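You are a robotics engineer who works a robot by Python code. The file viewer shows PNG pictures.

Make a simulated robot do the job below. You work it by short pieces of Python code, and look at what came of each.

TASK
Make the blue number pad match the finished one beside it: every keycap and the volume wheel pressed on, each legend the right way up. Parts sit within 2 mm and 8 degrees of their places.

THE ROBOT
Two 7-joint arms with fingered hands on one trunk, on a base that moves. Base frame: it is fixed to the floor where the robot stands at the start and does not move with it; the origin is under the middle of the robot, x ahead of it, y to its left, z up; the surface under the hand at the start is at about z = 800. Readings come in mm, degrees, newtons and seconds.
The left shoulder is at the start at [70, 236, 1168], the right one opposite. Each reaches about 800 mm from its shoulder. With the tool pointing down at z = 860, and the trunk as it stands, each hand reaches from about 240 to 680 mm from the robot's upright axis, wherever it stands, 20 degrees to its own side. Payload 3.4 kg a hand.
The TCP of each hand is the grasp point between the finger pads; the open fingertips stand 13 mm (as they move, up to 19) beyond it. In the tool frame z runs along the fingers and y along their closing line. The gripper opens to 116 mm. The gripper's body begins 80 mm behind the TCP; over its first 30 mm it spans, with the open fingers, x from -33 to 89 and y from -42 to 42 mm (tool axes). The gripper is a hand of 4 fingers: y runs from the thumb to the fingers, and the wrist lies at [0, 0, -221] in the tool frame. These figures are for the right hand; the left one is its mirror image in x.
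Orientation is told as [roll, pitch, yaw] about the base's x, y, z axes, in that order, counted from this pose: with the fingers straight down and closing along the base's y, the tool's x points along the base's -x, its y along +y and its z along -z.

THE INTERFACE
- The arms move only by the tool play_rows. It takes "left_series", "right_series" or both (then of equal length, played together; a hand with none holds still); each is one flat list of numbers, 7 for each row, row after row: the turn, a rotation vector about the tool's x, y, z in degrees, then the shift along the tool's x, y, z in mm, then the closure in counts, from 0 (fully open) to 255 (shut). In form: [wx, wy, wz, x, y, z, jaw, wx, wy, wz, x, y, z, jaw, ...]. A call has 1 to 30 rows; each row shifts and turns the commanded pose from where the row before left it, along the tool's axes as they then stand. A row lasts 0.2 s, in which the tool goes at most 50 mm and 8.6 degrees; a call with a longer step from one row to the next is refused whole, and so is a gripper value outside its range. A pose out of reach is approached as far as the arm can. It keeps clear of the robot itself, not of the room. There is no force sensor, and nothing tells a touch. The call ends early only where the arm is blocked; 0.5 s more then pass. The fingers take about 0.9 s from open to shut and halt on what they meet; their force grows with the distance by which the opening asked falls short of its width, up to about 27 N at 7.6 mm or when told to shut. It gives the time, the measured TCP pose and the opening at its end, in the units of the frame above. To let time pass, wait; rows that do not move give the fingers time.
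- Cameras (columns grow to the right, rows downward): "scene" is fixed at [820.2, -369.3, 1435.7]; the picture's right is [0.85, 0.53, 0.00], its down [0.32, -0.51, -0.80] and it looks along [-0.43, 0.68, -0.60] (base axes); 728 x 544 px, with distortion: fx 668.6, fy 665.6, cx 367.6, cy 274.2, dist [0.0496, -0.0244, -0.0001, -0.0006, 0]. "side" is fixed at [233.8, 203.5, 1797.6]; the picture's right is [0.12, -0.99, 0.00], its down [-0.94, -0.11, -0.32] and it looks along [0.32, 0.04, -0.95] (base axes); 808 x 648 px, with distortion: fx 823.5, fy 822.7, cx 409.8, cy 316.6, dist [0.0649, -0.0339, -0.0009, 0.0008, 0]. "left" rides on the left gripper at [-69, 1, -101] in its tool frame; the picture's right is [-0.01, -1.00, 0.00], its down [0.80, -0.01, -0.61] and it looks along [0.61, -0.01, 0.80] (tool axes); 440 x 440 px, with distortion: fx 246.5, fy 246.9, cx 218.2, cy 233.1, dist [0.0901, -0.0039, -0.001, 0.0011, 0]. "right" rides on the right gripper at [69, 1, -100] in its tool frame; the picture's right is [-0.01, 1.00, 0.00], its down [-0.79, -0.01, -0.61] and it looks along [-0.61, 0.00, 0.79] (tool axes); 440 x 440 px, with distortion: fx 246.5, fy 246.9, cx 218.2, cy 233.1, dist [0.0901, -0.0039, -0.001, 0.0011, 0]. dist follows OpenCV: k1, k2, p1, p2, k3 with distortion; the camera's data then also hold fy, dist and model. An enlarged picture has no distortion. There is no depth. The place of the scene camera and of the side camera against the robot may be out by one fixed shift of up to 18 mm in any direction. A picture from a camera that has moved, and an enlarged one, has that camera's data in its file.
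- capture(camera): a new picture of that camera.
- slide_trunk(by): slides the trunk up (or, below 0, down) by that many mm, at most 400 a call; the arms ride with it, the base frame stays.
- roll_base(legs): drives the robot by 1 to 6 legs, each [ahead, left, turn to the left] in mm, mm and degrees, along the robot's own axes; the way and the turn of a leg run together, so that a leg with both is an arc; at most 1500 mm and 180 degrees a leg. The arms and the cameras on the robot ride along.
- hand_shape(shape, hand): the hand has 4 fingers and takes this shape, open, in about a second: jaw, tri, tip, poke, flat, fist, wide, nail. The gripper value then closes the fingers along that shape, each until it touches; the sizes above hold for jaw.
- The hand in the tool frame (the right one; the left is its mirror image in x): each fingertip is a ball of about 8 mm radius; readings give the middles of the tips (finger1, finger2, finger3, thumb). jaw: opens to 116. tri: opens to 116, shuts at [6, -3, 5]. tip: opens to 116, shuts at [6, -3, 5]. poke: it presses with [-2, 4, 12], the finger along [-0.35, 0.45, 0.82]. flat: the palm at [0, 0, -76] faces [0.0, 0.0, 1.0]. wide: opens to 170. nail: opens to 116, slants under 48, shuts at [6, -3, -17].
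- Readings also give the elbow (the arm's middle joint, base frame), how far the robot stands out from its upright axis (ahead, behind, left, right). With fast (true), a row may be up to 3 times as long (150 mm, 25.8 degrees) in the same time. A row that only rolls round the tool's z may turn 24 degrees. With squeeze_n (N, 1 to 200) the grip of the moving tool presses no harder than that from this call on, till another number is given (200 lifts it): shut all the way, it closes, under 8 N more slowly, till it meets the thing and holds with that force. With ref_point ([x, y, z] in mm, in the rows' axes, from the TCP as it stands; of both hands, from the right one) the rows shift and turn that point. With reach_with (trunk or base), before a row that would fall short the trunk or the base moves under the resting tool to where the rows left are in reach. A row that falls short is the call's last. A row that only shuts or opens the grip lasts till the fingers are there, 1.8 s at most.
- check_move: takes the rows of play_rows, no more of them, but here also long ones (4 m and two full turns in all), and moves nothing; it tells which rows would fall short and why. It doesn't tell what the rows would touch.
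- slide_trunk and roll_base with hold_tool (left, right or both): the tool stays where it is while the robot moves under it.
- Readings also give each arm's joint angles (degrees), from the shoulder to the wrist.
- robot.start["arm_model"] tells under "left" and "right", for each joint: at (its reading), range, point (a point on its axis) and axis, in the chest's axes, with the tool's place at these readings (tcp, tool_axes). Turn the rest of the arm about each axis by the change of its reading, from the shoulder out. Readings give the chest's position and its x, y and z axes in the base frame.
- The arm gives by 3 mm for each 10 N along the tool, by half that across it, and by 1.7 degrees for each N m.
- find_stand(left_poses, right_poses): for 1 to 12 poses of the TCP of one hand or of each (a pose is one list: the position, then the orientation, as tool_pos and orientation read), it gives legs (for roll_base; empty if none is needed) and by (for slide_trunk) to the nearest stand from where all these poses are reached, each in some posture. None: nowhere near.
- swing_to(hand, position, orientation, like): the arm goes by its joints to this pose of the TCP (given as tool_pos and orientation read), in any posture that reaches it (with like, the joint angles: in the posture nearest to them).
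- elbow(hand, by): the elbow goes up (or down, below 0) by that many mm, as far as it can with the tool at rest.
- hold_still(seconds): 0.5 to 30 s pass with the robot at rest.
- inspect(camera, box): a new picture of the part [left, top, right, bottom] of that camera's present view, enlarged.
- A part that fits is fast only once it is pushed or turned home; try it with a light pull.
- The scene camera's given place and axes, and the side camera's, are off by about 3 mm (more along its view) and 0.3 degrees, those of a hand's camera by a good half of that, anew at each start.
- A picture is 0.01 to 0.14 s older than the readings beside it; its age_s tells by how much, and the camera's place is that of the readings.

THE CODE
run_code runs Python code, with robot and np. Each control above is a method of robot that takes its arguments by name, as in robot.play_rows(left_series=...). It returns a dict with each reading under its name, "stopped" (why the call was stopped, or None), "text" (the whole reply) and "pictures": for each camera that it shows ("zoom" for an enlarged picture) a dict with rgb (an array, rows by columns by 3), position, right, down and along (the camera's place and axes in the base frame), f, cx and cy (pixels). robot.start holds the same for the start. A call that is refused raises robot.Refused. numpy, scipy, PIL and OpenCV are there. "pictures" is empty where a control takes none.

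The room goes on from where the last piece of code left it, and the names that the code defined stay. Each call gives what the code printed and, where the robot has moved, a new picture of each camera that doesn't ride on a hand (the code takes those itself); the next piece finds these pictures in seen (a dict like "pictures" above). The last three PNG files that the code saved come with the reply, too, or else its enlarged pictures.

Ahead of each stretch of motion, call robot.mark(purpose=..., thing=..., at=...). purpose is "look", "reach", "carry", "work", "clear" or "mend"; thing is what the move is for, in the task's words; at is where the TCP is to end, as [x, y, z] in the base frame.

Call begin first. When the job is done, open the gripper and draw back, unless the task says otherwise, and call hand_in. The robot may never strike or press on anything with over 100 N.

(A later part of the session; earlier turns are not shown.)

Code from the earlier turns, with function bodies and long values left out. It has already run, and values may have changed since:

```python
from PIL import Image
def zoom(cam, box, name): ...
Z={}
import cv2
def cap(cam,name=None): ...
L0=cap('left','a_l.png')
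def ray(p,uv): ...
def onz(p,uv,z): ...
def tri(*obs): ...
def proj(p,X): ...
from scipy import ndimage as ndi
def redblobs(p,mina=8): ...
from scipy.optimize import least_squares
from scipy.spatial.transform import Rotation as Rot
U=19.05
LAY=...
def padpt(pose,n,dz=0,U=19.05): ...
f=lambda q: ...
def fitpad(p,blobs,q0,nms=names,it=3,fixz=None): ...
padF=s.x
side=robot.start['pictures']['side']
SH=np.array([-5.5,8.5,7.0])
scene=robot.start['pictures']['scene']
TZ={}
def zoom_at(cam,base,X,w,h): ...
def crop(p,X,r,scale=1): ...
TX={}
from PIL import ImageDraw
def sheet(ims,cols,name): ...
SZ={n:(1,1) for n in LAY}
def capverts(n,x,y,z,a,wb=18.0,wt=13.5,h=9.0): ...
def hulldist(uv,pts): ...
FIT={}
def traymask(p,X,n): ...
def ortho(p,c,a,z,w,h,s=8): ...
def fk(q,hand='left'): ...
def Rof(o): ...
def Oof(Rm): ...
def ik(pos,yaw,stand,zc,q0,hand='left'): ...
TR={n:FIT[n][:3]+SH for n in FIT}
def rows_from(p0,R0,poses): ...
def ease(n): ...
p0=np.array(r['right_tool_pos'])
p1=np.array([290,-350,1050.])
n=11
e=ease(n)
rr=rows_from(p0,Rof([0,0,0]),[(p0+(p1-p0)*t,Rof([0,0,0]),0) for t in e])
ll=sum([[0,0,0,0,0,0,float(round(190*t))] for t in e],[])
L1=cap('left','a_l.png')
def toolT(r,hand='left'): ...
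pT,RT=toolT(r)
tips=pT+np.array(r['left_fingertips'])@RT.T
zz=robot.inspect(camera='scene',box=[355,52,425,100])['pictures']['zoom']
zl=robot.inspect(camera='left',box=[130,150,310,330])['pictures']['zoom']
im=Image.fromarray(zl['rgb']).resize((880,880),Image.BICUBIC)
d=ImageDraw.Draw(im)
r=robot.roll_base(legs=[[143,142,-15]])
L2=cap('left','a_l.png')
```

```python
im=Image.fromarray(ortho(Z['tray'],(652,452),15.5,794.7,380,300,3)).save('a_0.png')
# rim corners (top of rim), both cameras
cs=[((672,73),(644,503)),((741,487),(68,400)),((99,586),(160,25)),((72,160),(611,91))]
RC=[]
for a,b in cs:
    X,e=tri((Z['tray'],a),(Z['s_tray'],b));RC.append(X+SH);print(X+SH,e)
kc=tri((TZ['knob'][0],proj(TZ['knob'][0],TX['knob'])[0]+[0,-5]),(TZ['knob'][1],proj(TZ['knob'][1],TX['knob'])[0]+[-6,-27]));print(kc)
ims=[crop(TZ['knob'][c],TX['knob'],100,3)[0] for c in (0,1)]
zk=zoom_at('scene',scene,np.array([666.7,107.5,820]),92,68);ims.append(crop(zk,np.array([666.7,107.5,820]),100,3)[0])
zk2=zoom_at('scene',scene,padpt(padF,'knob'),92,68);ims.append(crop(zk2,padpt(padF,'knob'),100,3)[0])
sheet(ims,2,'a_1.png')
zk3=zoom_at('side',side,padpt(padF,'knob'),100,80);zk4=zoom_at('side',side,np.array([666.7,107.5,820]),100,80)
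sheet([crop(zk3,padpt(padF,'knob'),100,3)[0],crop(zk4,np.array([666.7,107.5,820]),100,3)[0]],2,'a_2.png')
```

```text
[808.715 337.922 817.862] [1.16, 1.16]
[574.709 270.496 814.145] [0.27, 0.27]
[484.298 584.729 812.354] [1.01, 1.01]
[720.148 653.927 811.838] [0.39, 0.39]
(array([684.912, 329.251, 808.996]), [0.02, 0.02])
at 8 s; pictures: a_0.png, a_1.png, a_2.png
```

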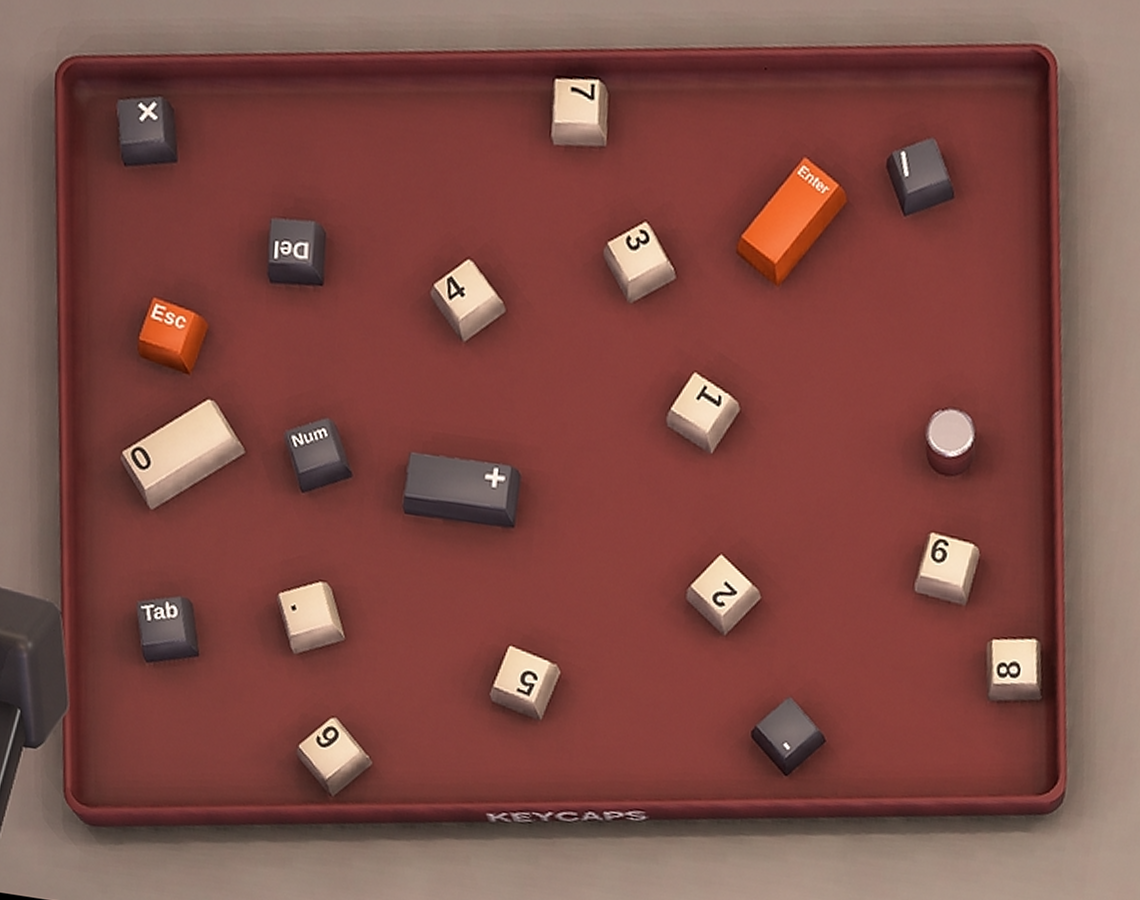

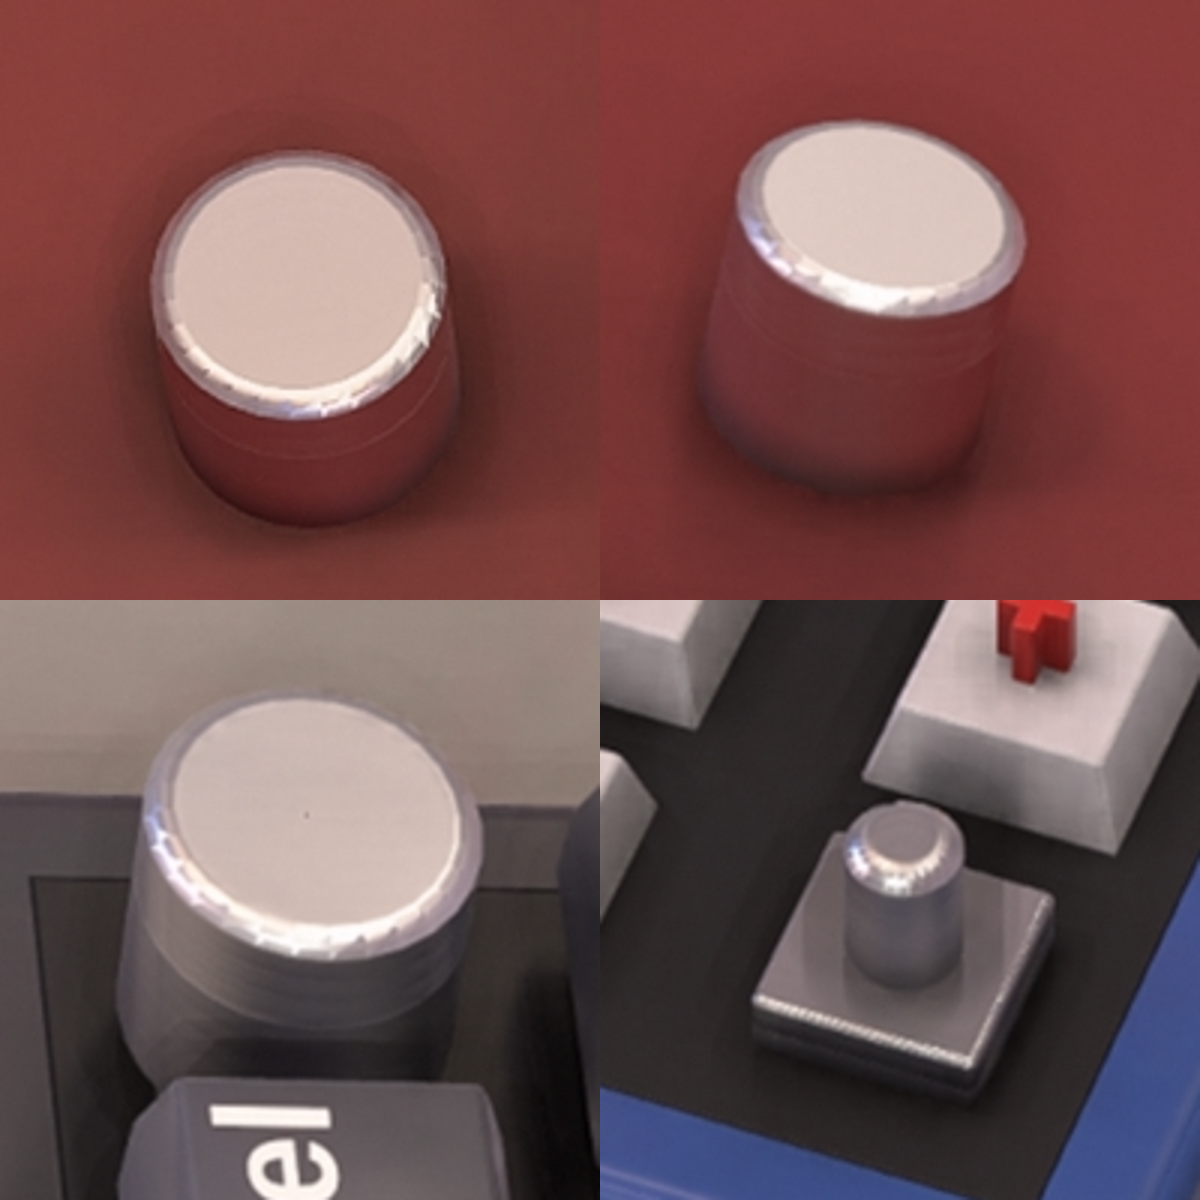

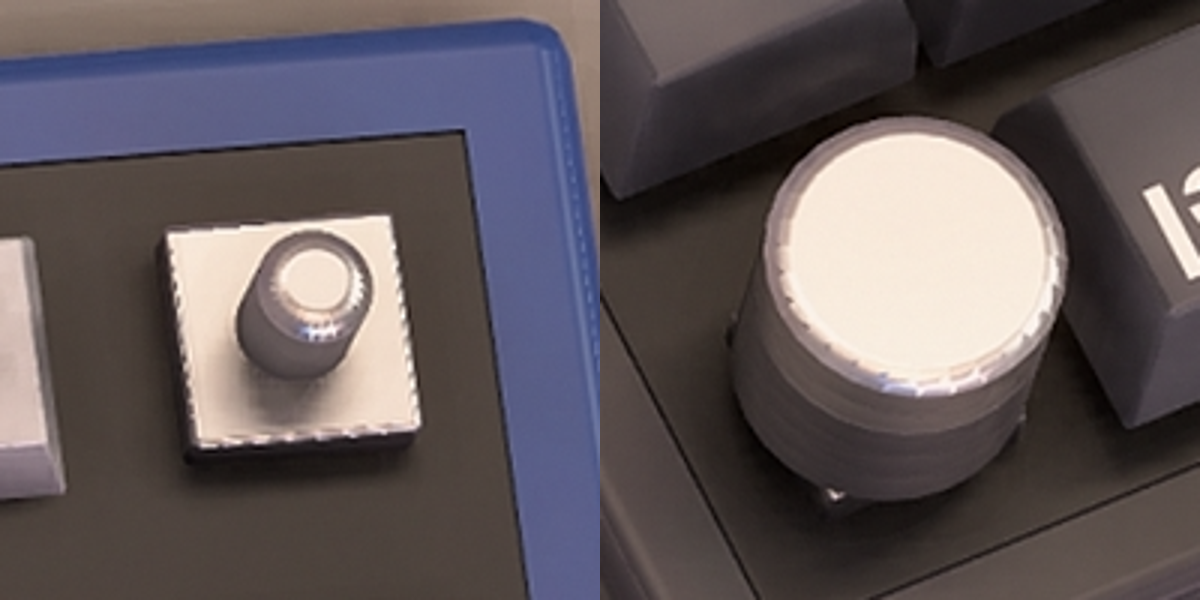

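```python
import random
caps=[n for n in LAY if n!='knob']
def rect(n):
    u,v=LAY[n];su,sv=SZ.get(n,(1,1));return u-su/2,u+su/2,v-sv/2,v+sv/2
def blockers(n,ax):
    u,v=LAY[n];out=set()
    for s in (-1,1):
        pu,pv=(u+s*.85,v) if ax=='u' else (u,v+s*.85)
        for m in LAY:
            a,b,c,d=rect(m)
            if m!=n and a-.05<=pu<=b+.05 and c-.05<=pv<=d+.05: out.add(m)
    return out
ALLOW={n:'uv' for n in caps};ALLOW.update({'7':'v','8':'u','9':'v','0':'v','+':'u','Enter':'u'})
BL={(n,a):blockers(n,a) for n in caps for a in 'uv'}
def cost(order):
    placed=set();c=0;pl=[]
    for n in order:
        o=[(len(BL[n,a]&placed),a) for a in ALLOW[n]];k,a=min(o)
        c+=(k>0)+0.1*k;pl.append((n,a,k));placed.add(n)
    return c,pl
best=[]
random.seed(1)
for t in range(12):
    o=caps[:];random.shuffle(o);c=cost(o)[0]
    for it in range(5000):
        o2=o[:];x=o2.pop(random.randrange(20));o2.insert(random.randrange(20),x);c2=cost(o2)[0]
        if c2<=c or random.random()<np.exp((c-c2)/(.3*(1-it/5000)+1e-3)): o,c=o2,c2
    best.append(cost(o))
for b in sorted(best)[:5]: print(round(b[0],1),' '.join(f'{n}{a}{"!"*k}' for n,a,k in b[1]))
```

```text
5.7 +u Enteru 7v 4u -u Escu 0v xv Delu 5v .v 2u 6v Numu 1u! Tabv 3u!! /v! 8u! 9v!!
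5.7 0v +u -u Enteru 7v 4u 5v xv .v 6v Numu 3u! /v 8u! 1u Delu Escu 9v!! Tabv! 2u!!
5.7 0v Escu 7v +u Enteru 4u -u Numu 6v xv .v Delu Tabv /v! 3u! 5v 8u! 9v!! 1u 2u!!
5.7 7v 0v Numu 4u 5v 1u Enteru +u 6v 2u! -u xv Delu .v /v 8u! 3u!! 9v!! Escu Tabv!
5.8 0v Delu 9v Enteru 1u Escu xu 3v 7v Numu 4u 6u 5v .v! Tabv 2u!! -v /v! 8u!! +u!!
at 8 s; pictures: none, as the robot has not moved
```

```python
TAU=15.;PP=np.array([-19.,0,5])
ST={'r':r,'jaw':0.}
def gap2c(g): return float(np.clip(255*(1-g/116.),0,255))
def state():
    r=ST['r'];return np.array(r['left_tool_pos']),Rof(r['left_orientation'])
def pinch():
    p,Rm=state();return p+Rm@PP
def unwrap(y,ref): return y+360*np.round((ref-y)/360)
ST['yaw']=-15.
def Rt(yaw,tau=None): return Rof([0,TAU if tau is None else tau,yaw])
def show(r):
    print('t',r['time_s'],'pinch',pinch().round(2),'ori',r['left_orientation'],'gap',r['left_finger_gap'],'tips',r['left_fingertips'],'q',r['left_joint angles'],'STOP' if r['stopped'] else '',r['stopped'] or '')
def play(rows,**kw):
    r=robot.play_rows(left_series=rows,**kw);ST['r']=r;ST['jaw']=rows[-1];ST['yaw']=unwrap(r['left_orientation'][2],ST['yaw']);show(r);return r
def travel_rows(P1,yaw1,jaw1,zc=None,tau=None,vmax=44,wmax=8.2,jaw_from=0.):
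    P0=pinch();p0,R0=state();o0=Oof(R0);y0=unwrap(o0[2],ST['yaw']);P1=np.array(P1,float);tau=TAU if tau is None else tau
    s=np.linspace(0,1,801)
    if zc is None:
        C=P0+(P1-P0)*s[:,None];w=s
    else:
        B=[P0,np.r_[P0[:2],zc],np.r_[P0[:2]+.15*(P1-P0)[:2],zc],np.r_[P0[:2]+.85*(P1-P0)[:2],zc],np.r_[P1[:2],zc],P1]
        from math import comb
        C=sum(comb(5,i)*((1-s)**(5-i)*s**i)[:,None]*B[i] for i in range(6))
        w=np.linalg.norm(C[:,:2]-P0[:2],axis=1)/max(np.linalg.norm((P1-P0)[:2]),1e-6)
    ang=np.hypot(yaw1-y0,tau-o0[1])
    ds=np.maximum((np.linalg.norm(np.diff(C,axis=0),axis=1)+np.radians(ang)*19*np.diff(w))/vmax,ang*np.diff(w)/wmax)
    L=np.r_[0,np.cumsum(ds)];n=max(int(np.ceil(L[-1]+1.0)),2)
    st=np.ones(n);st[0]=st[-1]=.5;t=np.cumsum(st)/st.sum()
    poses=[]
    for ti in t:
        si=np.interp(ti*L[-1],L,s);P=np.array([np.interp(si,s,C[:,k]) for k in range(3)]);wi=np.interp(si,s,w)
        Rn=Rof([o0[0]*(1-wi),o0[1]+(tau-o0[1])*wi,y0+(yaw1-y0)*wi])
        poses.append((P-Rn@PP,Rn,ST['jaw']+(jaw1-ST['jaw'])*float(np.clip((ti-jaw_from)/(0.8-jaw_from),0,1))))
    return rows_from(p0,R0,poses)
def travel(P1,yaw1,jaw1,purpose,thing,check=True,**kw):
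    rows=travel_rows(P1,yaw1,jaw1,**kw)
    if check:
        c=robot.check_move(left_series=rows[:210])
        if not c['text'].startswith('every row is in reach'): print(c['text']);raise RuntimeError('reach')
    robot.mark(purpose=purpose,thing=thing,at=[float(v) for v in np.array(P1)-Rt(yaw1)@PP])
    for i in range(0,len(rows),210):
        ST['yaw']=ST['yaw']+(yaw1-ST['yaw'])*(1 if i+210>=len(rows) else 210/len(rows));r=play(rows[i:i+210])
    return r
CAPTOP=811.5
n='Esc';P1=np.r_[TR[n][:2],CAPTOP+24]
r=travel(P1,FIT[n][3],gap2c(22),'reach','Esc keycap',zc=None)
H1=cap('left','a_l.png')
```

```text
t 10.8 pinch [648.9  596.44 834.25] ori [0.0, 15.0, -4.9] gap 21.1 tips [[-18.9, 19.7, 5.0], [19.2, 19.4, 4.9], [18.6, -18.6, 5.2], [-19.6, -19.6, 4.7]] q [26.0, 85.1, -40.3, 76.2, -91.3, 90.0, -91.0]
at 11 s; pictures: scene, side, a_l.png
```

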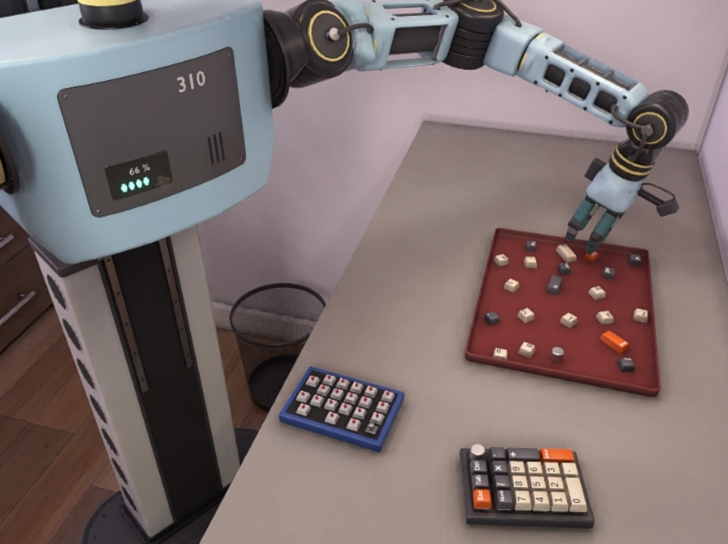

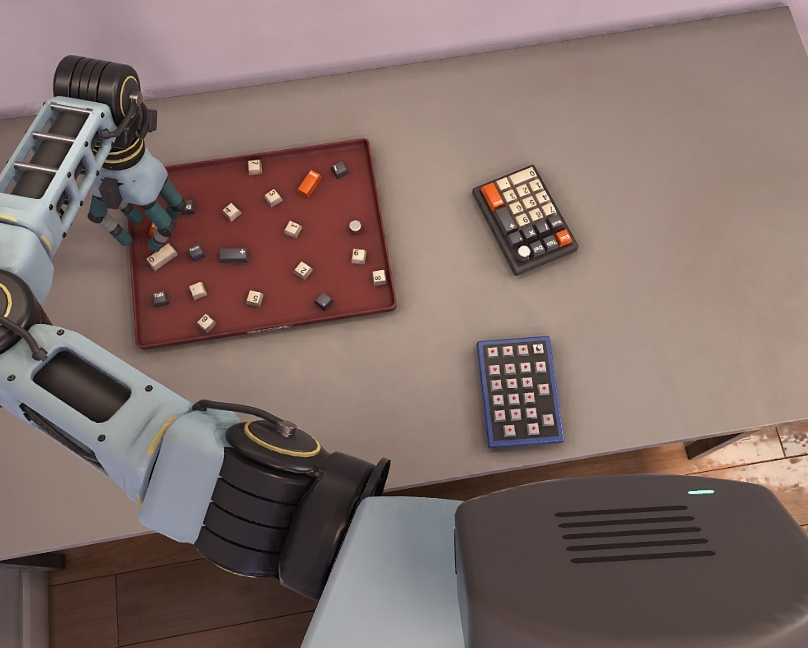

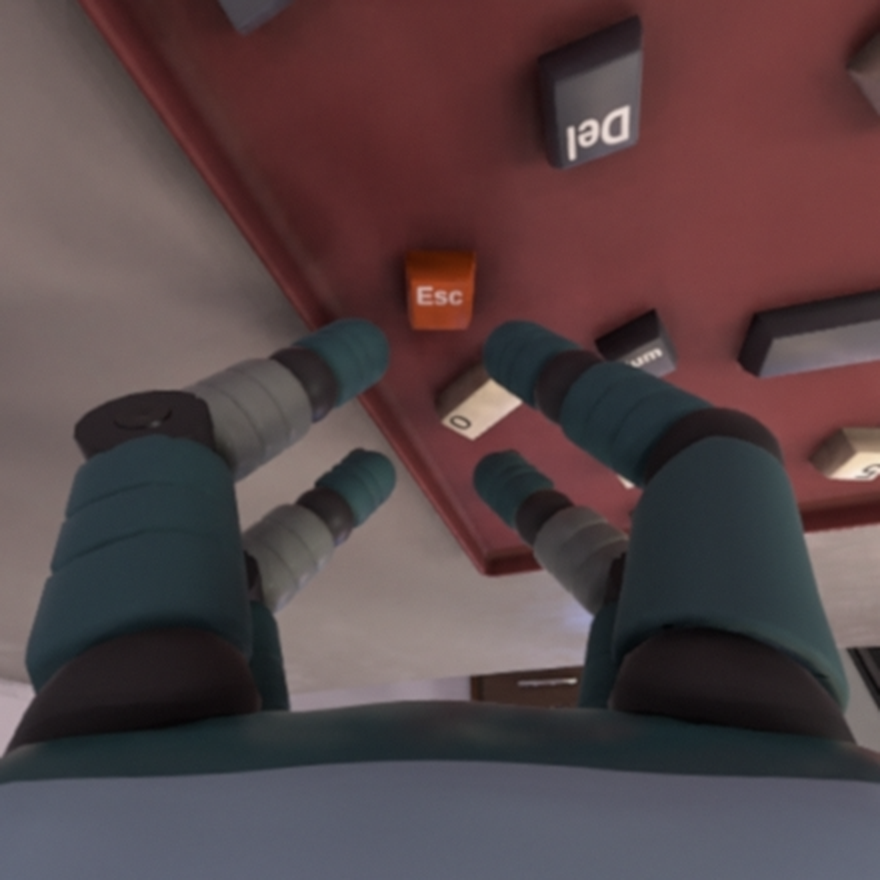

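```python
def hz(X,w=74,base=None):
    base=base or cap('left');return zoom_at('left',base,X,w,w)
def tipsW():
    p,Rm=state();return p+np.array(ST['r']['left_fingertips'])@Rm.T
zs=zoom_at('scene',scene,pinch()-SH+[-15,0,0],80,60)
im=Image.fromarray(zs['rgb']).resize((728*2,543*2),Image.BICUBIC);d=ImageDraw.Draw(im)
def drawballs(d,p,tips,s):
    for t in tips:
        v=t-p['position'];v/=np.linalg.norm(v);a=np.cross(v,[0,0,1.]);a/=np.linalg.norm(a);b=np.cross(v,a)
        th=np.linspace(0,2*np.pi,60);uv=(proj(p,t+8*(np.cos(th)[:,None]*a+np.sin(th)[:,None]*b))+.5)*s
        d.line([tuple(x) for x in uv],fill='yellow')
drawballs(d,zs,tipsW()-SH,2);im.save('a_1.png')
zl=robot.inspect(camera='left',box=[150,115,290,255])['pictures']['zoom']
im=Image.fromarray(zl['rgb']).resize((1100,1100),Image.BICUBIC);d=ImageDraw.Draw(im);drawballs(d,zl,tipsW(),2.5)
def drawcap(d,p,V,s,col='cyan'):
    uv=(proj(p,V)+.5)*s
    for i in range(4):
        for a,b in ((i,(i+1)%4),(4+i,4+(i+1)%4),(i,i+4)): d.line([tuple(uv[a]),tuple(uv[b])],fill=col)
for n in ['Esc','0']: drawcap(d,zl,capverts(n,*TR[n],FIT[n][3],18,14.4,9.9),2.5)
im.save('a_2.png')
print(ST['r']['text'])
```

```text
time_s: 10.8
left_tool_pos: [631.9, 597.9, 844.0]
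left_orientation: [0.0, 15.0, -4.9]
left_finger_gap: 21.1
left_shape: tip
left_fingertips: [[-18.9, 19.7, 5.0], [19.2, 19.4, 4.9], [18.6, -18.6, 5.2], [-19.6, -19.6, 4.7]]
left_joint angles: [26.0, 85.1, -40.3, 76.2, -91.3, 90.0, -91.0]
left_elbow: [391.0, 583.9, 1139.5]
right_tool_pos: [346.4, -289.0, 1049.8]
right_orientation: [-0.1, 0.1, -14.9]
right_finger_gap: 116.1
right_shape: jaw
right_fingertips: [[18.5, 65.9, 5.0], [-18.1, 65.8, 4.6], [-18.4, -66.1, 5.1], [18.9, -66.0, 5.4]]
right_joint angles: [99.4, 100.2, -74.3, 136.7, -72.4, 108.2, 129.2]
right_elbow: [75.9, -381.0, 1170.1]
left joints allow a turn about the tool's z of: [80.0, -260.0]
trunk travel left (down, up): [-672.0, 268.0]
robot x, y, heading: [157.3, 125.5, -15.0]
stands out: [458.0, 263.0, 644.0, 576.0]
chest position: [160.1, 122.5, 1165.7]
chest axes: [[0.9665, -0.2568, -0.0014], [0.2568, 0.9665, -0.0005], [0.0015, 0.0002, 1.0]]
at 11 s; pictures: a_1.png, a_2.png
```

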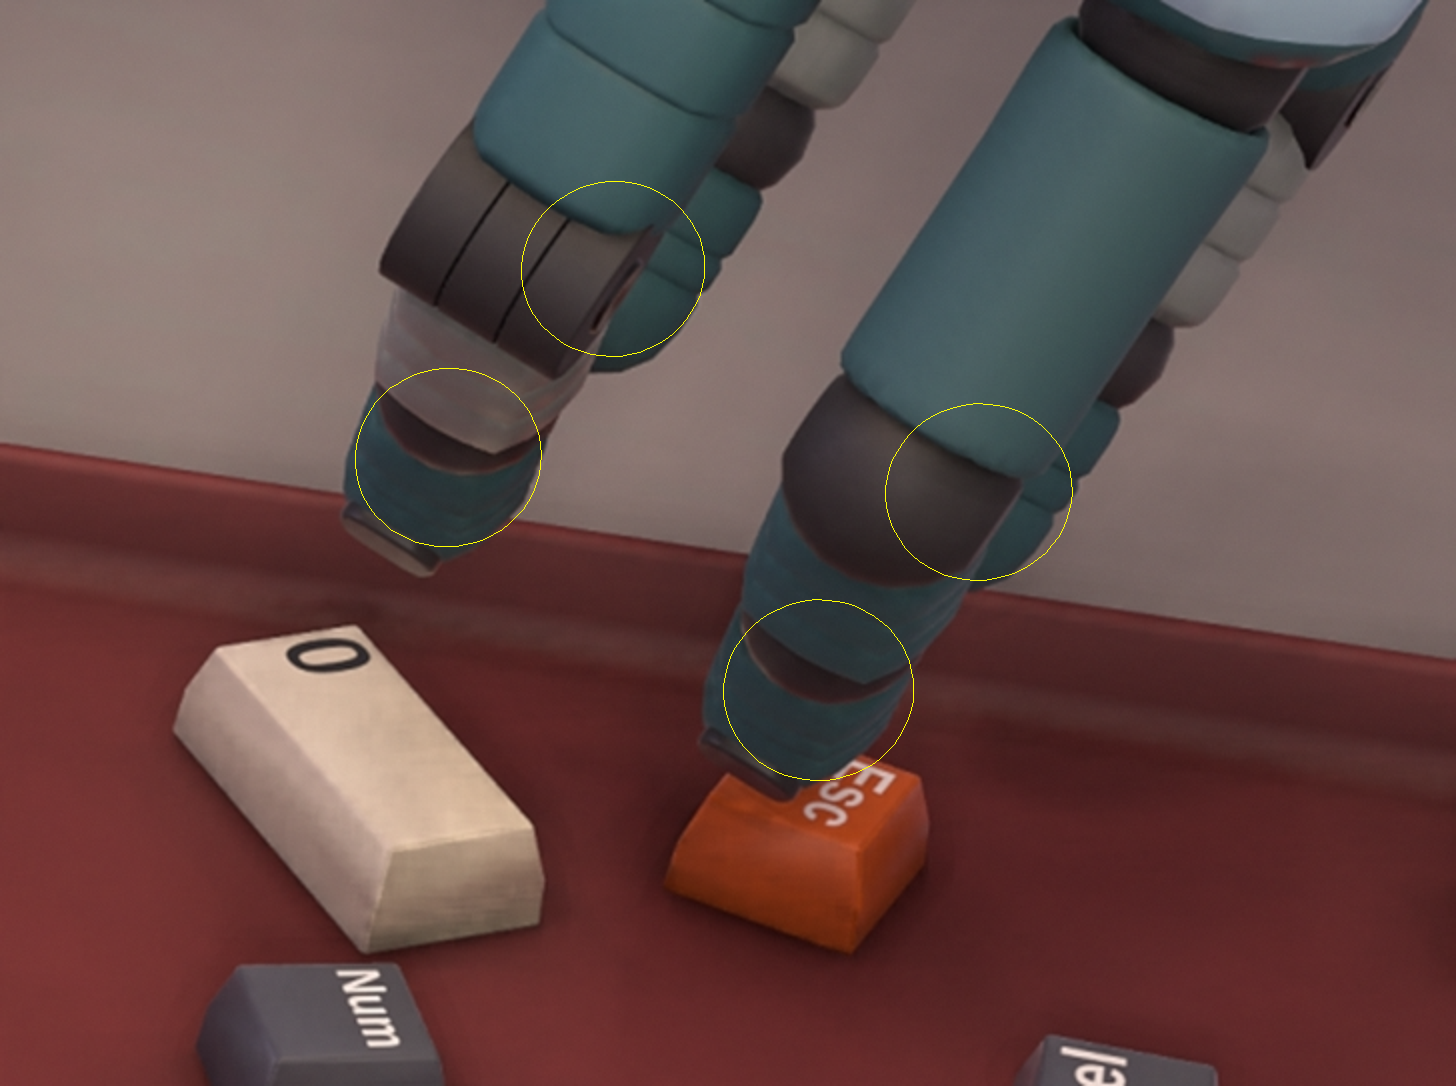

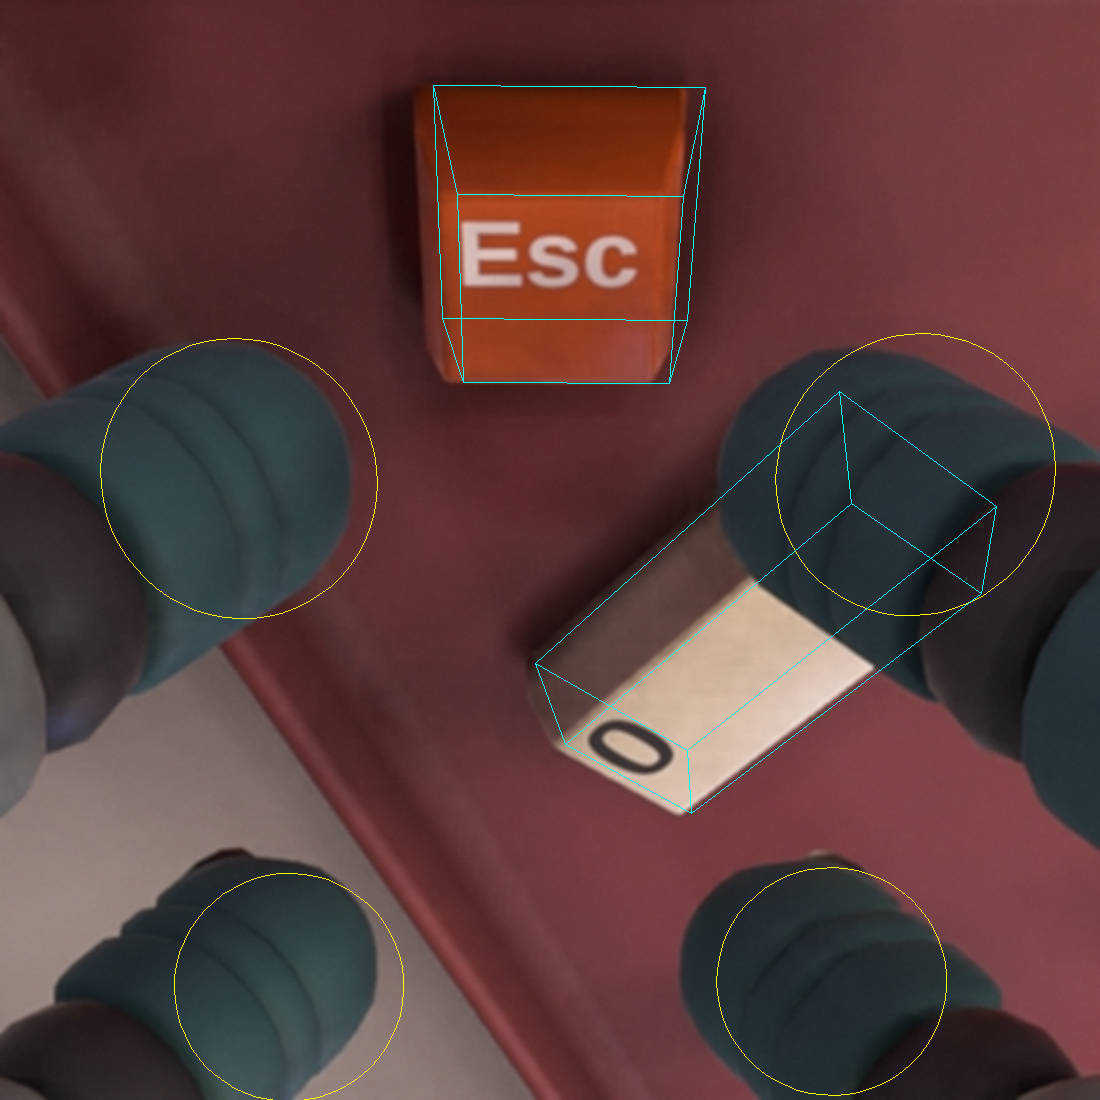

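```python
def tealness(rgb):
    im=cv2.GaussianBlur(rgb,(0,0),1.0).astype(float)+2;return (im[...,1]+im[...,2])/2/im[...,0]
def ballfit(p,c,dirW,R=8.,span=75,dbg=None):
    # edge points on the free end of a fingertip; returns rays
    T=cv2.GaussianBlur(p['rgb'],(0,0),1.0).astype(float);T=(T[...,1]+T[...,2])/2-T[...,0]
    c=np.array(c,float)
    for it in range(3):
        uv=proj(p,c)[0];rad=R*p['f']/np.linalg.norm(c-p['position'])
        d2=proj(p,c+dirW)[0]-uv;a0=np.arctan2(d2[1],d2[0]);pts=[]
        for a in a0+np.radians(np.linspace(-span,span,41)):
            s=np.linspace(.55,1.5,120)*rad;q=uv+s[:,None]*[np.cos(a),np.sin(a)]
            pr=ndi.map_coordinates(T,[q[:,1],q[:,0]],order=1,mode='nearest');g=-ndi.gaussian_filter1d(pr,2,order=1);pts.append(q[g.argmax()])
        pts=np.array(pts);D=np.array([ray(p,x)[1] for x in pts]);dist=np.linalg.norm(c-p['position'])
        e1=np.array(p['right']);e2=np.array(p['down'])
        def g(q):
            v=c+q[0]*e1+q[1]*e2-p['position'];v*=dist/np.linalg.norm(v);return np.linalg.norm(np.cross(D,v),axis=1)-R
        s=least_squares(g,[0,0],loss='soft_l1',f_scale=.2);v=c+s.x[0]*e1+s.x[1]*e2-p['position'];c=p['position']+v*dist/np.linalg.norm(v)
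    return c,pts,s.fun
p,Rm=state();tw=tipsW();ims=[];BO=[]
for i,t in enumerate(tw):
    z=hz(t,74,H1);sg=np.sign(ST['r']['left_fingertips'][i][1])
    c,pts,res=ballfit(z,t,Rm@np.array([0,-sg*.5,.87]))
    print(i,Rm.T@(c-p),ST['r']['left_fingertips'][i],res.std().round(2),res.mean().round(2))
    im=Image.fromarray(np.clip(z['rgb']*2.0,0,255).astype(np.uint8));d=ImageDraw.Draw(im);drawballs(d,z,[c],1)
    for x in pts: d.ellipse([x[0]-1,x[1]-1,x[0]+1,x[1]+1],fill='red')
    ims.append(im);BO.append((z,c))
sheet(ims,2,'a_1.png')
print('cam in tool',Rm.T@(H1['position']-p))
ims=[]
for n in ['Esc','Del','0','+']:
    z=hz(TR[n]+[0,0,5],74 if n!='+' else 100,H1);ims.append(Image.fromarray(np.clip(z['rgb']*1.5,0,255).astype(np.uint8)).resize((660,660),Image.BICUBIC))
sheet(ims,2,'a_2.png')
```

```text
0 [-18.913  21.138   4.767] [-18.9, 19.7, 5.0] 0.1 -0.03
1 [17.569 18.601  6.331] [19.2, 19.4, 4.9] 1.44 -0.34
2 [ 18.277 -16.03    5.941] [18.6, -18.6, 5.2] 0.27 0.05
3 [-18.788 -16.225   4.985] [-19.6, -19.6, 4.7] 0.11 -0.03
cam in tool [ -67.645    2.734 -101.465]
Traceback (most recent call last):
  File "code20", line 31, in <module>
    z=hz(TR[n]+[0,0,5],74 if n!='+' else 100,H1);ims.append(Image.fromarray(np.clip(z['rgb']*1.5,0,255).astype(np.uint8)).resize((660,660),Image.BICUBIC))
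  File "code19", line 2, in hz
    base=base or cap('left');return zoom_at('left',base,X,w,w)
                                    ~~~~~~~^^^^^^^^^^^^^^^^^^^
  File "code8", line 7, in zoom_at
    return robot.inspect(camera=cam,box=[int(round(u-w/2)),int(round(v-h/2)),int(round(u+w/2)),int(round(v+h/2))])['pictures']['zoom']
           ~~~~~~~~~~~~~^^^^^^^^^^^^^^^^^^^^^^^^^^^^^^^^^^^^^^^^^^^^^^^^^^^^^^^^^^^^^^^^^^^^^^^^^^^^^^^^^^^^^^^^^^
Refused: 466 is not a number from 0 to 440
at 11 s; pictures: a_1.png
```

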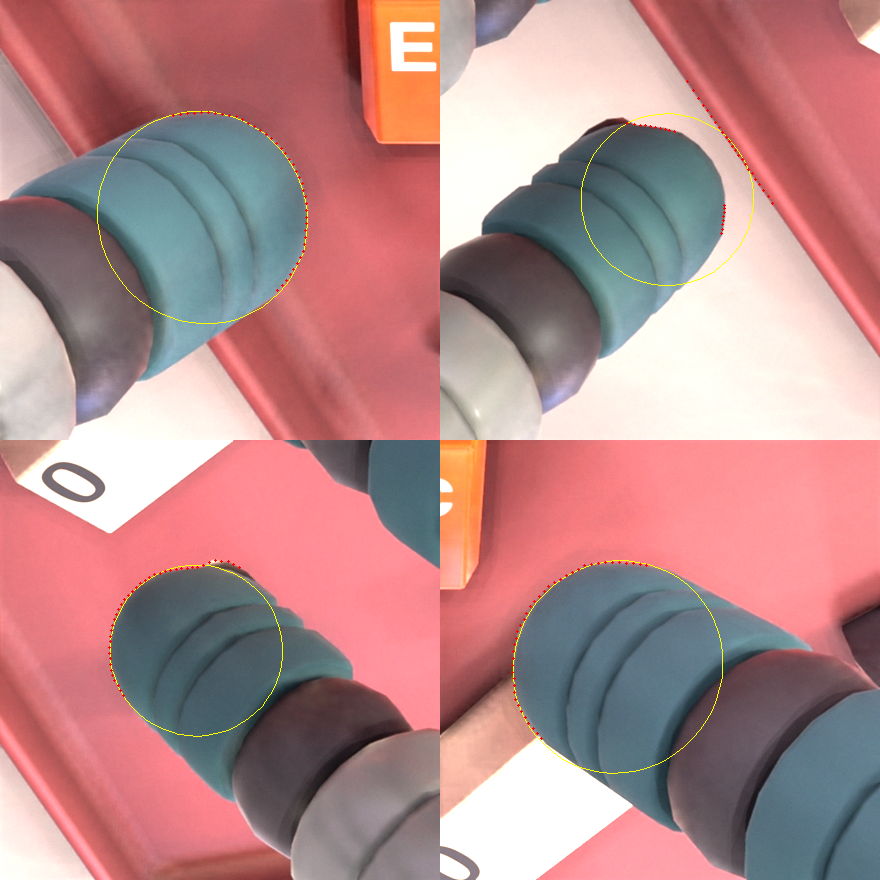

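```python
for i in range(3):
    rc=robot.capture(camera='left');pc=rc['pictures']['left']
    print([k for k in rc.keys()] if i==0 else '',rc.get('left_tool_pos'),rc.get('left_orientation'),rc.get('left_fingertips'),pc['position'],pc['along'],pc['right'])
print(H1['position'],H1['along'])
print(rc['text'])
for nm,pic,pos,o in [('L0',L0,[333.7,461.2,1077.7],[-.1,0,0]),('L1',L1,[331.6,460.6,1079.6],[-.1,0,0]),('L2',L2,[596.5,482.6,1080.0],[-.1,.1,-14.9]),('H1',H1,[631.9,597.9,844],[0,15,-4.9])]:
    Rm=Rof(o);print(nm,Rm.T@(pic['position']-pos),Rm.T@pic['along'],Rm.T@pic['right'])
```

```text
['stopped', 'text', 'taken', 'pictures'] None None None [723.4 592.8 924.5] [-0.788  0.062 -0.612] [-0.077 -0.997 -0.002]
 None None None [723.4 592.8 924.5] [-0.788  0.062 -0.612] [-0.077 -0.997 -0.002]
 None None None [723.4 592.8 924.5] [-0.788  0.062 -0.612] [-0.077 -0.997 -0.002]
[723.4 592.8 924.5] [-0.788  0.062 -0.612]
taken
L0 [ -68.5      2.121 -102.404] [ 0.608 -0.006  0.794] [-0.009 -1.    -0.   ]
L1 [ -69.3      1.224 -100.602] [ 0.608 -0.006  0.794] [-0.009 -1.     0.   ]
L2 [ -67.802    0.63  -100.92 ] [ 0.607 -0.005  0.794] [-0.008 -1.     0.   ]
H1 [ -67.645    2.734 -101.465] [ 0.606 -0.005  0.796] [-0.008 -1.    -0.   ]
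at 11 s; pictures: none, as the robot has not moved
```

```python
def zoom_at(cam,base,X,w,h):
    u,v=proj(base,X)[0];H,W=base['rgb'].shape[:2]
    l=int(np.clip(round(u-w/2),0,W-w));t=int(np.clip(round(v-h/2),0,H-h))
    return robot.inspect(camera=cam,box=[l,t,l+w,t+h])['pictures']['zoom']
def camR(p):
    M=np.array([p['right'],p['down'],p['along']]).T;u,s,vt=np.linalg.svd(M);return u@vt
al=np.array([0.607,-0.0055,0.7945]);ri=np.array([-0.0085,-1,0.]);dn=np.cross(al,ri)
MC=camR({'right':ri,'down':dn,'along':al});TC=np.array([-69,0.3,-101.])
def toolfromcam(p):
    Rm=camR(p)@MC.T;return np.array(p['position'])-Rm@TC,Rm
for nm,pic in [('L0',L0),('L2',L2)]:
    p,Rm=toolfromcam(pic)
    for t in [(-19,66,5),(19,66,5),(19,-66,5),(-19,-66,5)]:
        c,pts,res=ballfit(pic,p+Rm@np.array(t),Rm@np.array([0,0,1.]),span=65);v=Rm.T@(c-pic['position'])
        print(nm,t,v/v[2],res.std().round(2),'Z from y',(t[1]/(v[1]/v[2])).round(1))
ims=[]
for n in ['Esc','Del','0','+']:
    z=hz(TR[n]+[0,0,5],74 if n!='+' else 100,H1);ims.append(Image.fromarray(np.clip(z['rgb']*1.5,0,255).astype(np.uint8)).resize((660,660),Image.BICUBIC))
sheet(ims,2,'a_2.png')
```

```text
L0 (-19, 66, 5) [0.462 0.618 1.   ] 0.14 Z from y 106.8
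L0 (19, 66, 5) [0.811 0.619 1.   ] 0.17 Z from y 106.6
L0 (19, -66, 5) [ 0.81  -0.614  1.   ] 0.18 Z from y 107.5
L0 (-19, -66, 5) [ 0.46  -0.617  1.   ] 0.21 Z from y 107.0
L2 (-19, 66, 5) [0.463 0.616 1.   ] 0.11 Z from y 107.2
L2 (19, 66, 5) [0.81  0.615 1.   ] 0.15 Z from y 107.3
L2 (19, -66, 5) [ 0.81  -0.614  1.   ] 0.23 Z from y 107.6
L2 (-19, -66, 5) [ 0.462 -0.618  1.   ] 0.15 Z from y 106.8
at 11 s; pictures: a_2.png
```

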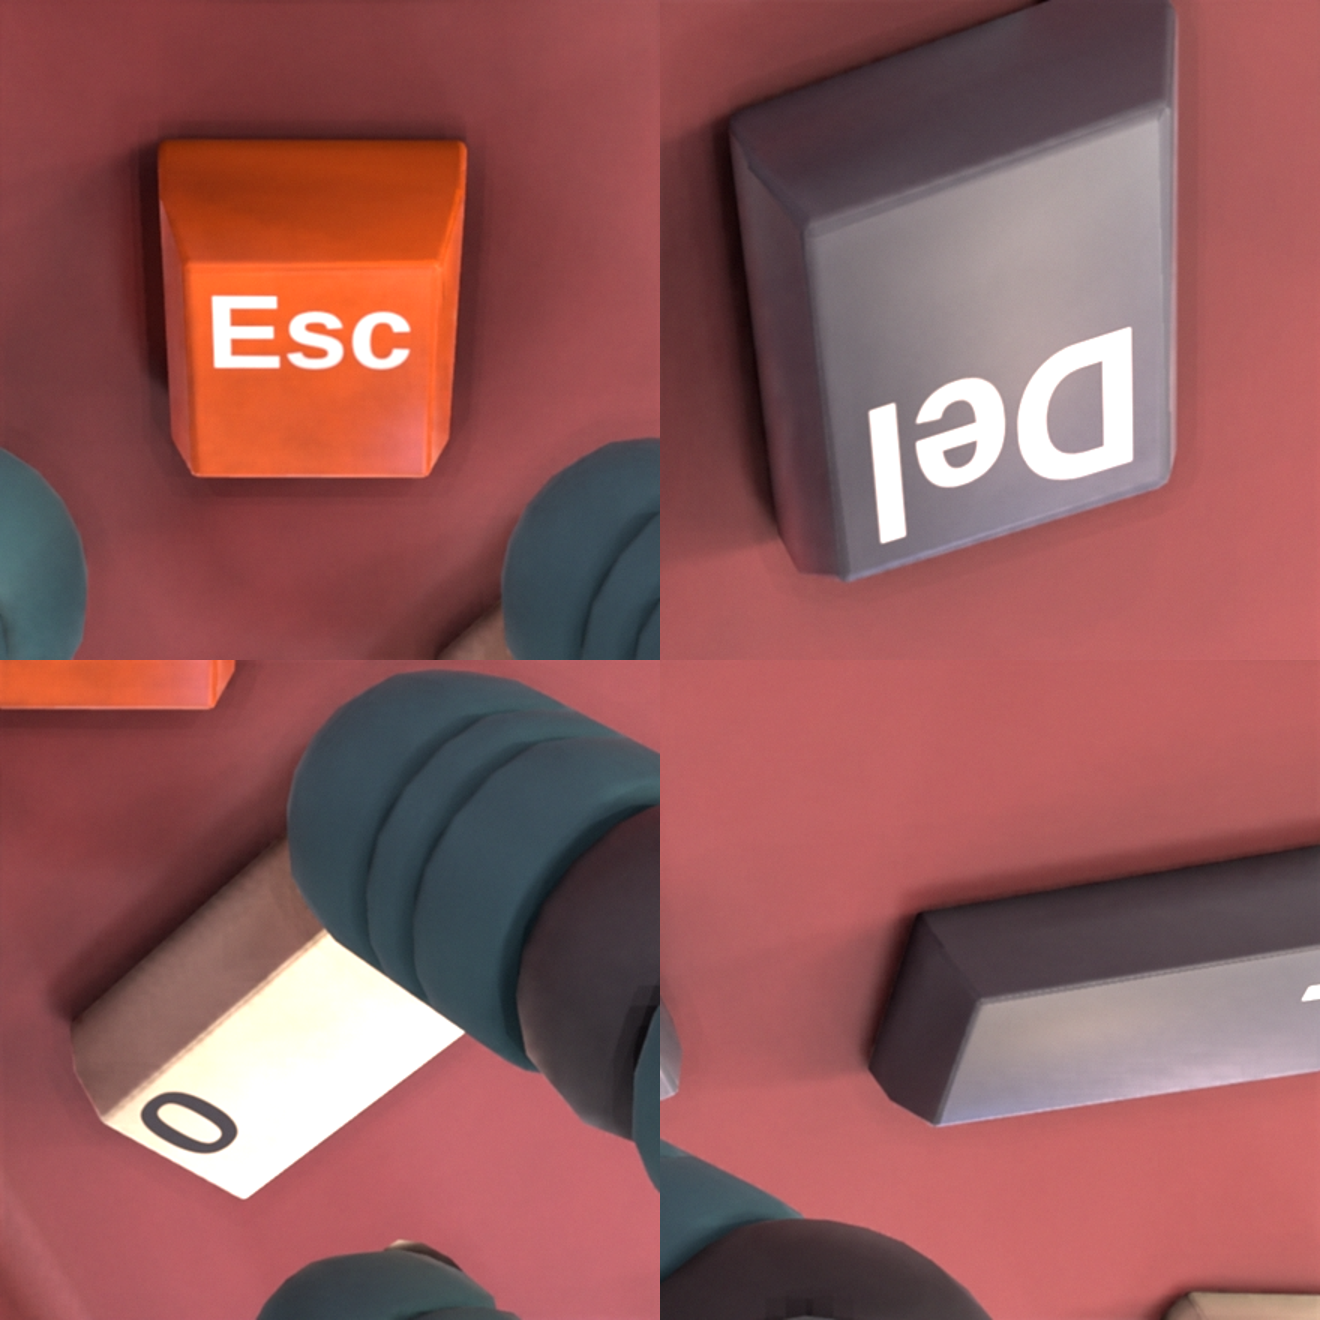

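```python
TC=np.array([-68.2,0.0,-102.])
CAPD=[18.0,4.0,14.3,10.0]
def Rcap(a,rx=0,ry=0):
    # cap frame: X = legend up, Y = legend left, Z = top
    return Rot.from_euler('ZYX',[a,ry,rx],degrees=True).as_matrix()
def capmodel(n,D=None):
    wb,hs,wt,h=D if D is not None else CAPD;su,sv=SZ.get(n,(1,1));V=[]
    for w,z in ((wb,-h),(wb,hs-h),(wt,0)):
        for i,j in ((1,1),(-1,1),(-1,-1),(1,-1)): V.append([i*(w+(sv-1)*U)/2,j*(w+(su-1)*U)/2,z])
    return np.array(V)   # origin: middle of top face
FACES=[(3,2,1,0),(8,9,10,11)]+[(i,(i+1)%4,4+(i+1)%4,4+i) for i in range(4)]+[(4+i,4+(i+1)%4,8+(i+1)%4,8+i) for i in range(4)]
EDG={}
for fi,F in enumerate(FACES):
    for a,b in zip(F,F[1:]+F[:1]): EDG.setdefault((min(a,b),max(a,b)),[]).append(fi)
def visedges(p,W,crease=True):
    vis=[]
    for F in FACES:
        nrm=np.cross(W[F[1]]-W[F[0]],W[F[2]]-W[F[1]]);vis.append(nrm@(p['position']-W[F[0]])>0)
    out=[]
    for (a,b),(f1,f2) in EDG.items():
        if vis[f1]!=vis[f2]: out.append((a,b,1.0))
        elif crease and vis[f1] and vis[f2] and 1 in (f1,f2): out.append((a,b,0.35))
    return out
def prep(p):
    if '_f' not in p:
        im=cv2.GaussianBlur(p['rgb'].astype(np.float32),(0,0),0.9);p['_f']=np.sqrt(im+4)*16
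        b=cv2.GaussianBlur(p['rgb'].astype(np.float32),(0,0),1.5)+3
        teal=(b[...,1]>1.13*b[...,0])&(b[...,2]>1.1*b[...,0])&(b[...,2]<1.5*b[...,1])
        p['_t']=ndi.binary_dilation(ndi.binary_opening(teal,iterations=2),iterations=5)
    return p['_f']
def edgeresp(p,uv,nrm,rng):
    im=prep(p);s=np.arange(-rng-1,rng+1.01,0.5);q=uv[:,None,:]+s[None,:,None]*nrm[:,None,:]
    pr=np.stack([ndi.map_coordinates(im[...,c],[q[...,1],q[...,0]],order=1,mode='nearest') for c in range(3)],-1)
    g=pr[:,4:]-pr[:,:-4];gm=g.mean(-1,keepdims=True)
    G=np.sqrt((gm[...,0]**2)+3*((g-gm)**2).sum(-1))
    return s[2:-2],G
def samples(p,W,edges,step=0.6):
    A=[];B=[];T=[];Wt=[];ID=[]
    for k,(a,b,w) in enumerate(edges):
        L=np.linalg.norm(W[a]-W[b]);m=int(max((L-1.6)/step,0))
        if m<2 or np.linalg.norm(proj(p,W[a])-proj(p,W[b]))<8: continue
        for t in np.linspace(.8/L,1-.8/L,m): A.append(a);B.append(b);T.append(t);Wt.append(w);ID.append(k)
    return np.array(A),np.array(B),np.array(T)[:,None],np.array(Wt),np.array(ID)
def match(p,W,edges,rng,occl=None):
    A,B,T,Wt,ID=samples(p,W,edges);X=W[A]*(1-T)+W[B]*T;uv=proj(p,X)
    d=proj(p,W[B])-proj(p,W[A]);d/=np.linalg.norm(d,axis=1)[:,None];nr=np.c_[-d[:,1],d[:,0]]
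    s,G=edgeresp(p,uv,nr,rng)
    H,Wd=p['rgb'].shape[:2];ok=(uv[:,0]>4)&(uv[:,0]<Wd-5)&(uv[:,1]>4)&(uv[:,1]<H-5)
    ui=np.clip(uv.round().astype(int),0,[Wd-1,H-1]);ok&=~p['_t'][ui[:,1],ui[:,0]]
    if occl is not None: ok&=~occl(p,X)
    for k in np.unique(ID):
        m=(ID==k)&ok
        if m.sum()>2: G[m]=ndi.uniform_filter1d(G[m],3,axis=0)
    Gw=G*np.exp(-.5*(s/(rng*.9))**2);j=np.clip(Gw.argmax(1),1,len(s)-2);i=np.arange(len(j))
    a,b,c=G[i,j-1],G[i,j],G[i,j+1];off=s[j]+.5*np.clip(.5*(a-c)/np.minimum(a-2*b+c,-1e-6),-1,1)
    ok&=b>2.0;w=Wt*np.clip(b/8,0,1)
    return dict(A=A[ok],B=B[ok],T=T[ok],n=nr[ok],q=(uv+off[:,None]*nr)[ok],w=w[ok],G=G[ok],s=s,uv=uv[ok],Wt=Wt[ok])
def resid(p,W,m): return ((proj(p,W[m['A']]*(1-m['T'])+W[m['B']]*m['T'])-m['q'])*m['n']).sum(1)*m['w']
def coarse(p,W,edges,rng,occl=None):
    m=match(p,W,edges,rng*1.45,occl);best=None;G=np.minimum(m['G'],14)*m['Wt'][:,None];i=np.arange(len(G))
    g=np.arange(-rng,rng+.1,1.);DX,DY=np.meshgrid(g,g);S=np.zeros(DX.shape)
    for k in i:
        j=np.clip(np.round((DX*m['n'][k,0]+DY*m['n'][k,1]-m['s'][0])*2).astype(int),0,G.shape[1]-1);S+=G[k,j]
    a=np.unravel_index(S.argmax(),S.shape);dist=(W.mean(0)-p['position'])@p['along']
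    return (DX[a]*np.array(p['right'])+DY[a]*np.array(p['down']))*dist/p['f']
def capW(n,q,D=None):
    q=list(q)+[0]*(6-len(q));return capmodel(n,D)@Rcap(*q[3:6]).T+np.array(q[:3])
def drawfit(p,W,edges,m=None,s=2,gain=1.3):
    im=Image.fromarray(np.clip(p['rgb']*gain,0,255).astype(np.uint8));im=im.resize((int(im.size[0]*s),int(im.size[1]*s)),Image.BICUBIC);d=ImageDraw.Draw(im);uv=(proj(p,W)+.5)*s
    for a,b,w in edges: d.line([tuple(uv[a]),tuple(uv[b])],fill='cyan')
    if m is not None:
        for x in (m['q']+.5)*s: d.ellipse([x[0]-1,x[1]-1,x[0]+1,x[1]+1],fill='yellow')
    return im
cal=['Tab','.','9','5','4','3','1','2','6','Del','Num','+']
Q={n:np.r_[FIT[n][:2],804.7,FIT[n][3]] for n in FIT};D=np.array(CAPD)
for rng in (4,3,2):
    M={(n,c):match(TZ[n][c],capW(n,Q[n],D),visedges(TZ[n][c],capW(n,Q[n],D)),rng) for n in cal for c in (0,1)}
    def g(x): return np.concatenate([resid(TZ[n][c],capW(n,x[4+4*i:8+4*i],x[:4]),M[n,c]) for i,n in enumerate(cal) for c in (0,1)])
    s=least_squares(g,np.r_[D,np.concatenate([Q[n] for n in cal])],loss='soft_l1',f_scale=.5,max_nfev=12);D=s.x[:4]
    for i,n in enumerate(cal): Q[n]=s.x[4+4*i:8+4*i]
    print(D,s.fun.std())
for n in cal: print(n,Q[n])
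```

```text
[17.623  4.445 14.636 10.141] 0.5819512769262186
[17.613  4.424 14.676 10.129] 0.5242859576873351
[17.618  4.347 14.687 10.124] 0.4947505919014908
Tab [557.519 564.251 804.354  22.46 ]
. [574.045 519.333 804.541  31.079]
9 [531.644 499.692 804.514 -34.715]
5 [572.224 444.961 804.705 173.396]
4 [689.326 497.04  804.672  51.518]
3 [716.455 445.388 804.772 -46.116]
1 [ 674.173  411.799  804.862 -107.692]
2 [617.945 389.15  804.811 151.521]
6 [645.872 319.709 805.124   0.08 ]
Del [689.231 556.238 804.556 192.601]
Num [626.506 531.436 804.517  33.265]
+ [627.996 482.185 804.699 -82.014]
at 11 s; pictures: none, as the robot has not moved
```

```python
CAPD=[17.6,4.3,14.65,10.05]
def fitcap(p,n,q0,free=(0,1,2,3),rngs=(8,5,3,2),crs=0,prior=None,occl=None):
    q=np.array(list(q0)+[0]*(6-len(q0)),float);free=list(free);qp=q.copy()
    if crs:
        W=capW(n,q);q[:3]+=coarse(p,W,visedges(p,W),crs,occl)
    for rng in rngs:
        W=capW(n,q);E=visedges(p,W);m=match(p,W,E,rng,occl)
        def g(x):
            qq=q.copy();qq[free]=x;r=resid(p,capW(n,qq),m)
            return r if prior is None else np.r_[r,(qq-qp)*prior]
        s=least_squares(g,q[free],loss='soft_l1',f_scale=.5,max_nfev=15);q[free]=s.x
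    cov=np.linalg.pinv(s.jac.T@s.jac)
    return q,dict(rms=float(np.sqrt(np.mean(s.fun**2))),sd=np.sqrt(np.diag(cov)),n=len(m['w']),m=m,E=E)
for n in FIT:
    if n not in cal:
        Q[n]=fitcap(TZ[n][0],n,Q[n],free=(0,1,3),rngs=(4,3,2))[0][:4]
TR={n:Q[n][:3]+SH for n in Q};YAW={n:Q[n][3] for n in Q}
ims=[]
for n in ['Esc','Del','0','+']:
    z=hz(TR[n]-[0,0,5],74 if n!='+' else 110,H1)
    q,inf=fitcap(z,n,np.r_[TR[n],YAW[n]],crs=25);print(n,q[:4],q[:4]-np.r_[TR[n],YAW[n]],inf['rms'],inf['sd'],inf['n'])
    ims.append(drawfit(z,capW(n,q),inf['E'],inf['m'],1.5))
    if n=='Esc': qE=q
sheet(ims,2,'a_2.png')
p,Rm=toolfromcam(H1);print(p+Rm@PP,Oof(Rm),pinch())
```

```text
Esc [646.624 598.168 811.943  -4.472] [ 0.493  1.12   0.243 -0.008] 0.4173298999438886 [0.073 0.013 0.115 0.115] 184
Del [684.618 565.983 812.802 192.35 ] [ 0.887  1.245  1.246 -0.252] 0.7465860910459307 [0.038 0.035 0.118 0.118] 173
0 [610.451 584.437 812.415  46.837] [ 1.097  1.084  0.715 -0.111] 0.3006916086948869 [0.178 0.028 0.161 0.125] 150
+ [623.315 492.206 812.455 -82.003] [0.818 1.521 0.756 0.011] 0.44579051850526197 [0.16  0.13  0.184 0.127] 193
[648.64  599.235 833.73 ] [ 0.002 14.886 -4.917] [648.896 596.443 834.253]
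at 11 s; pictures: a_2.png
```

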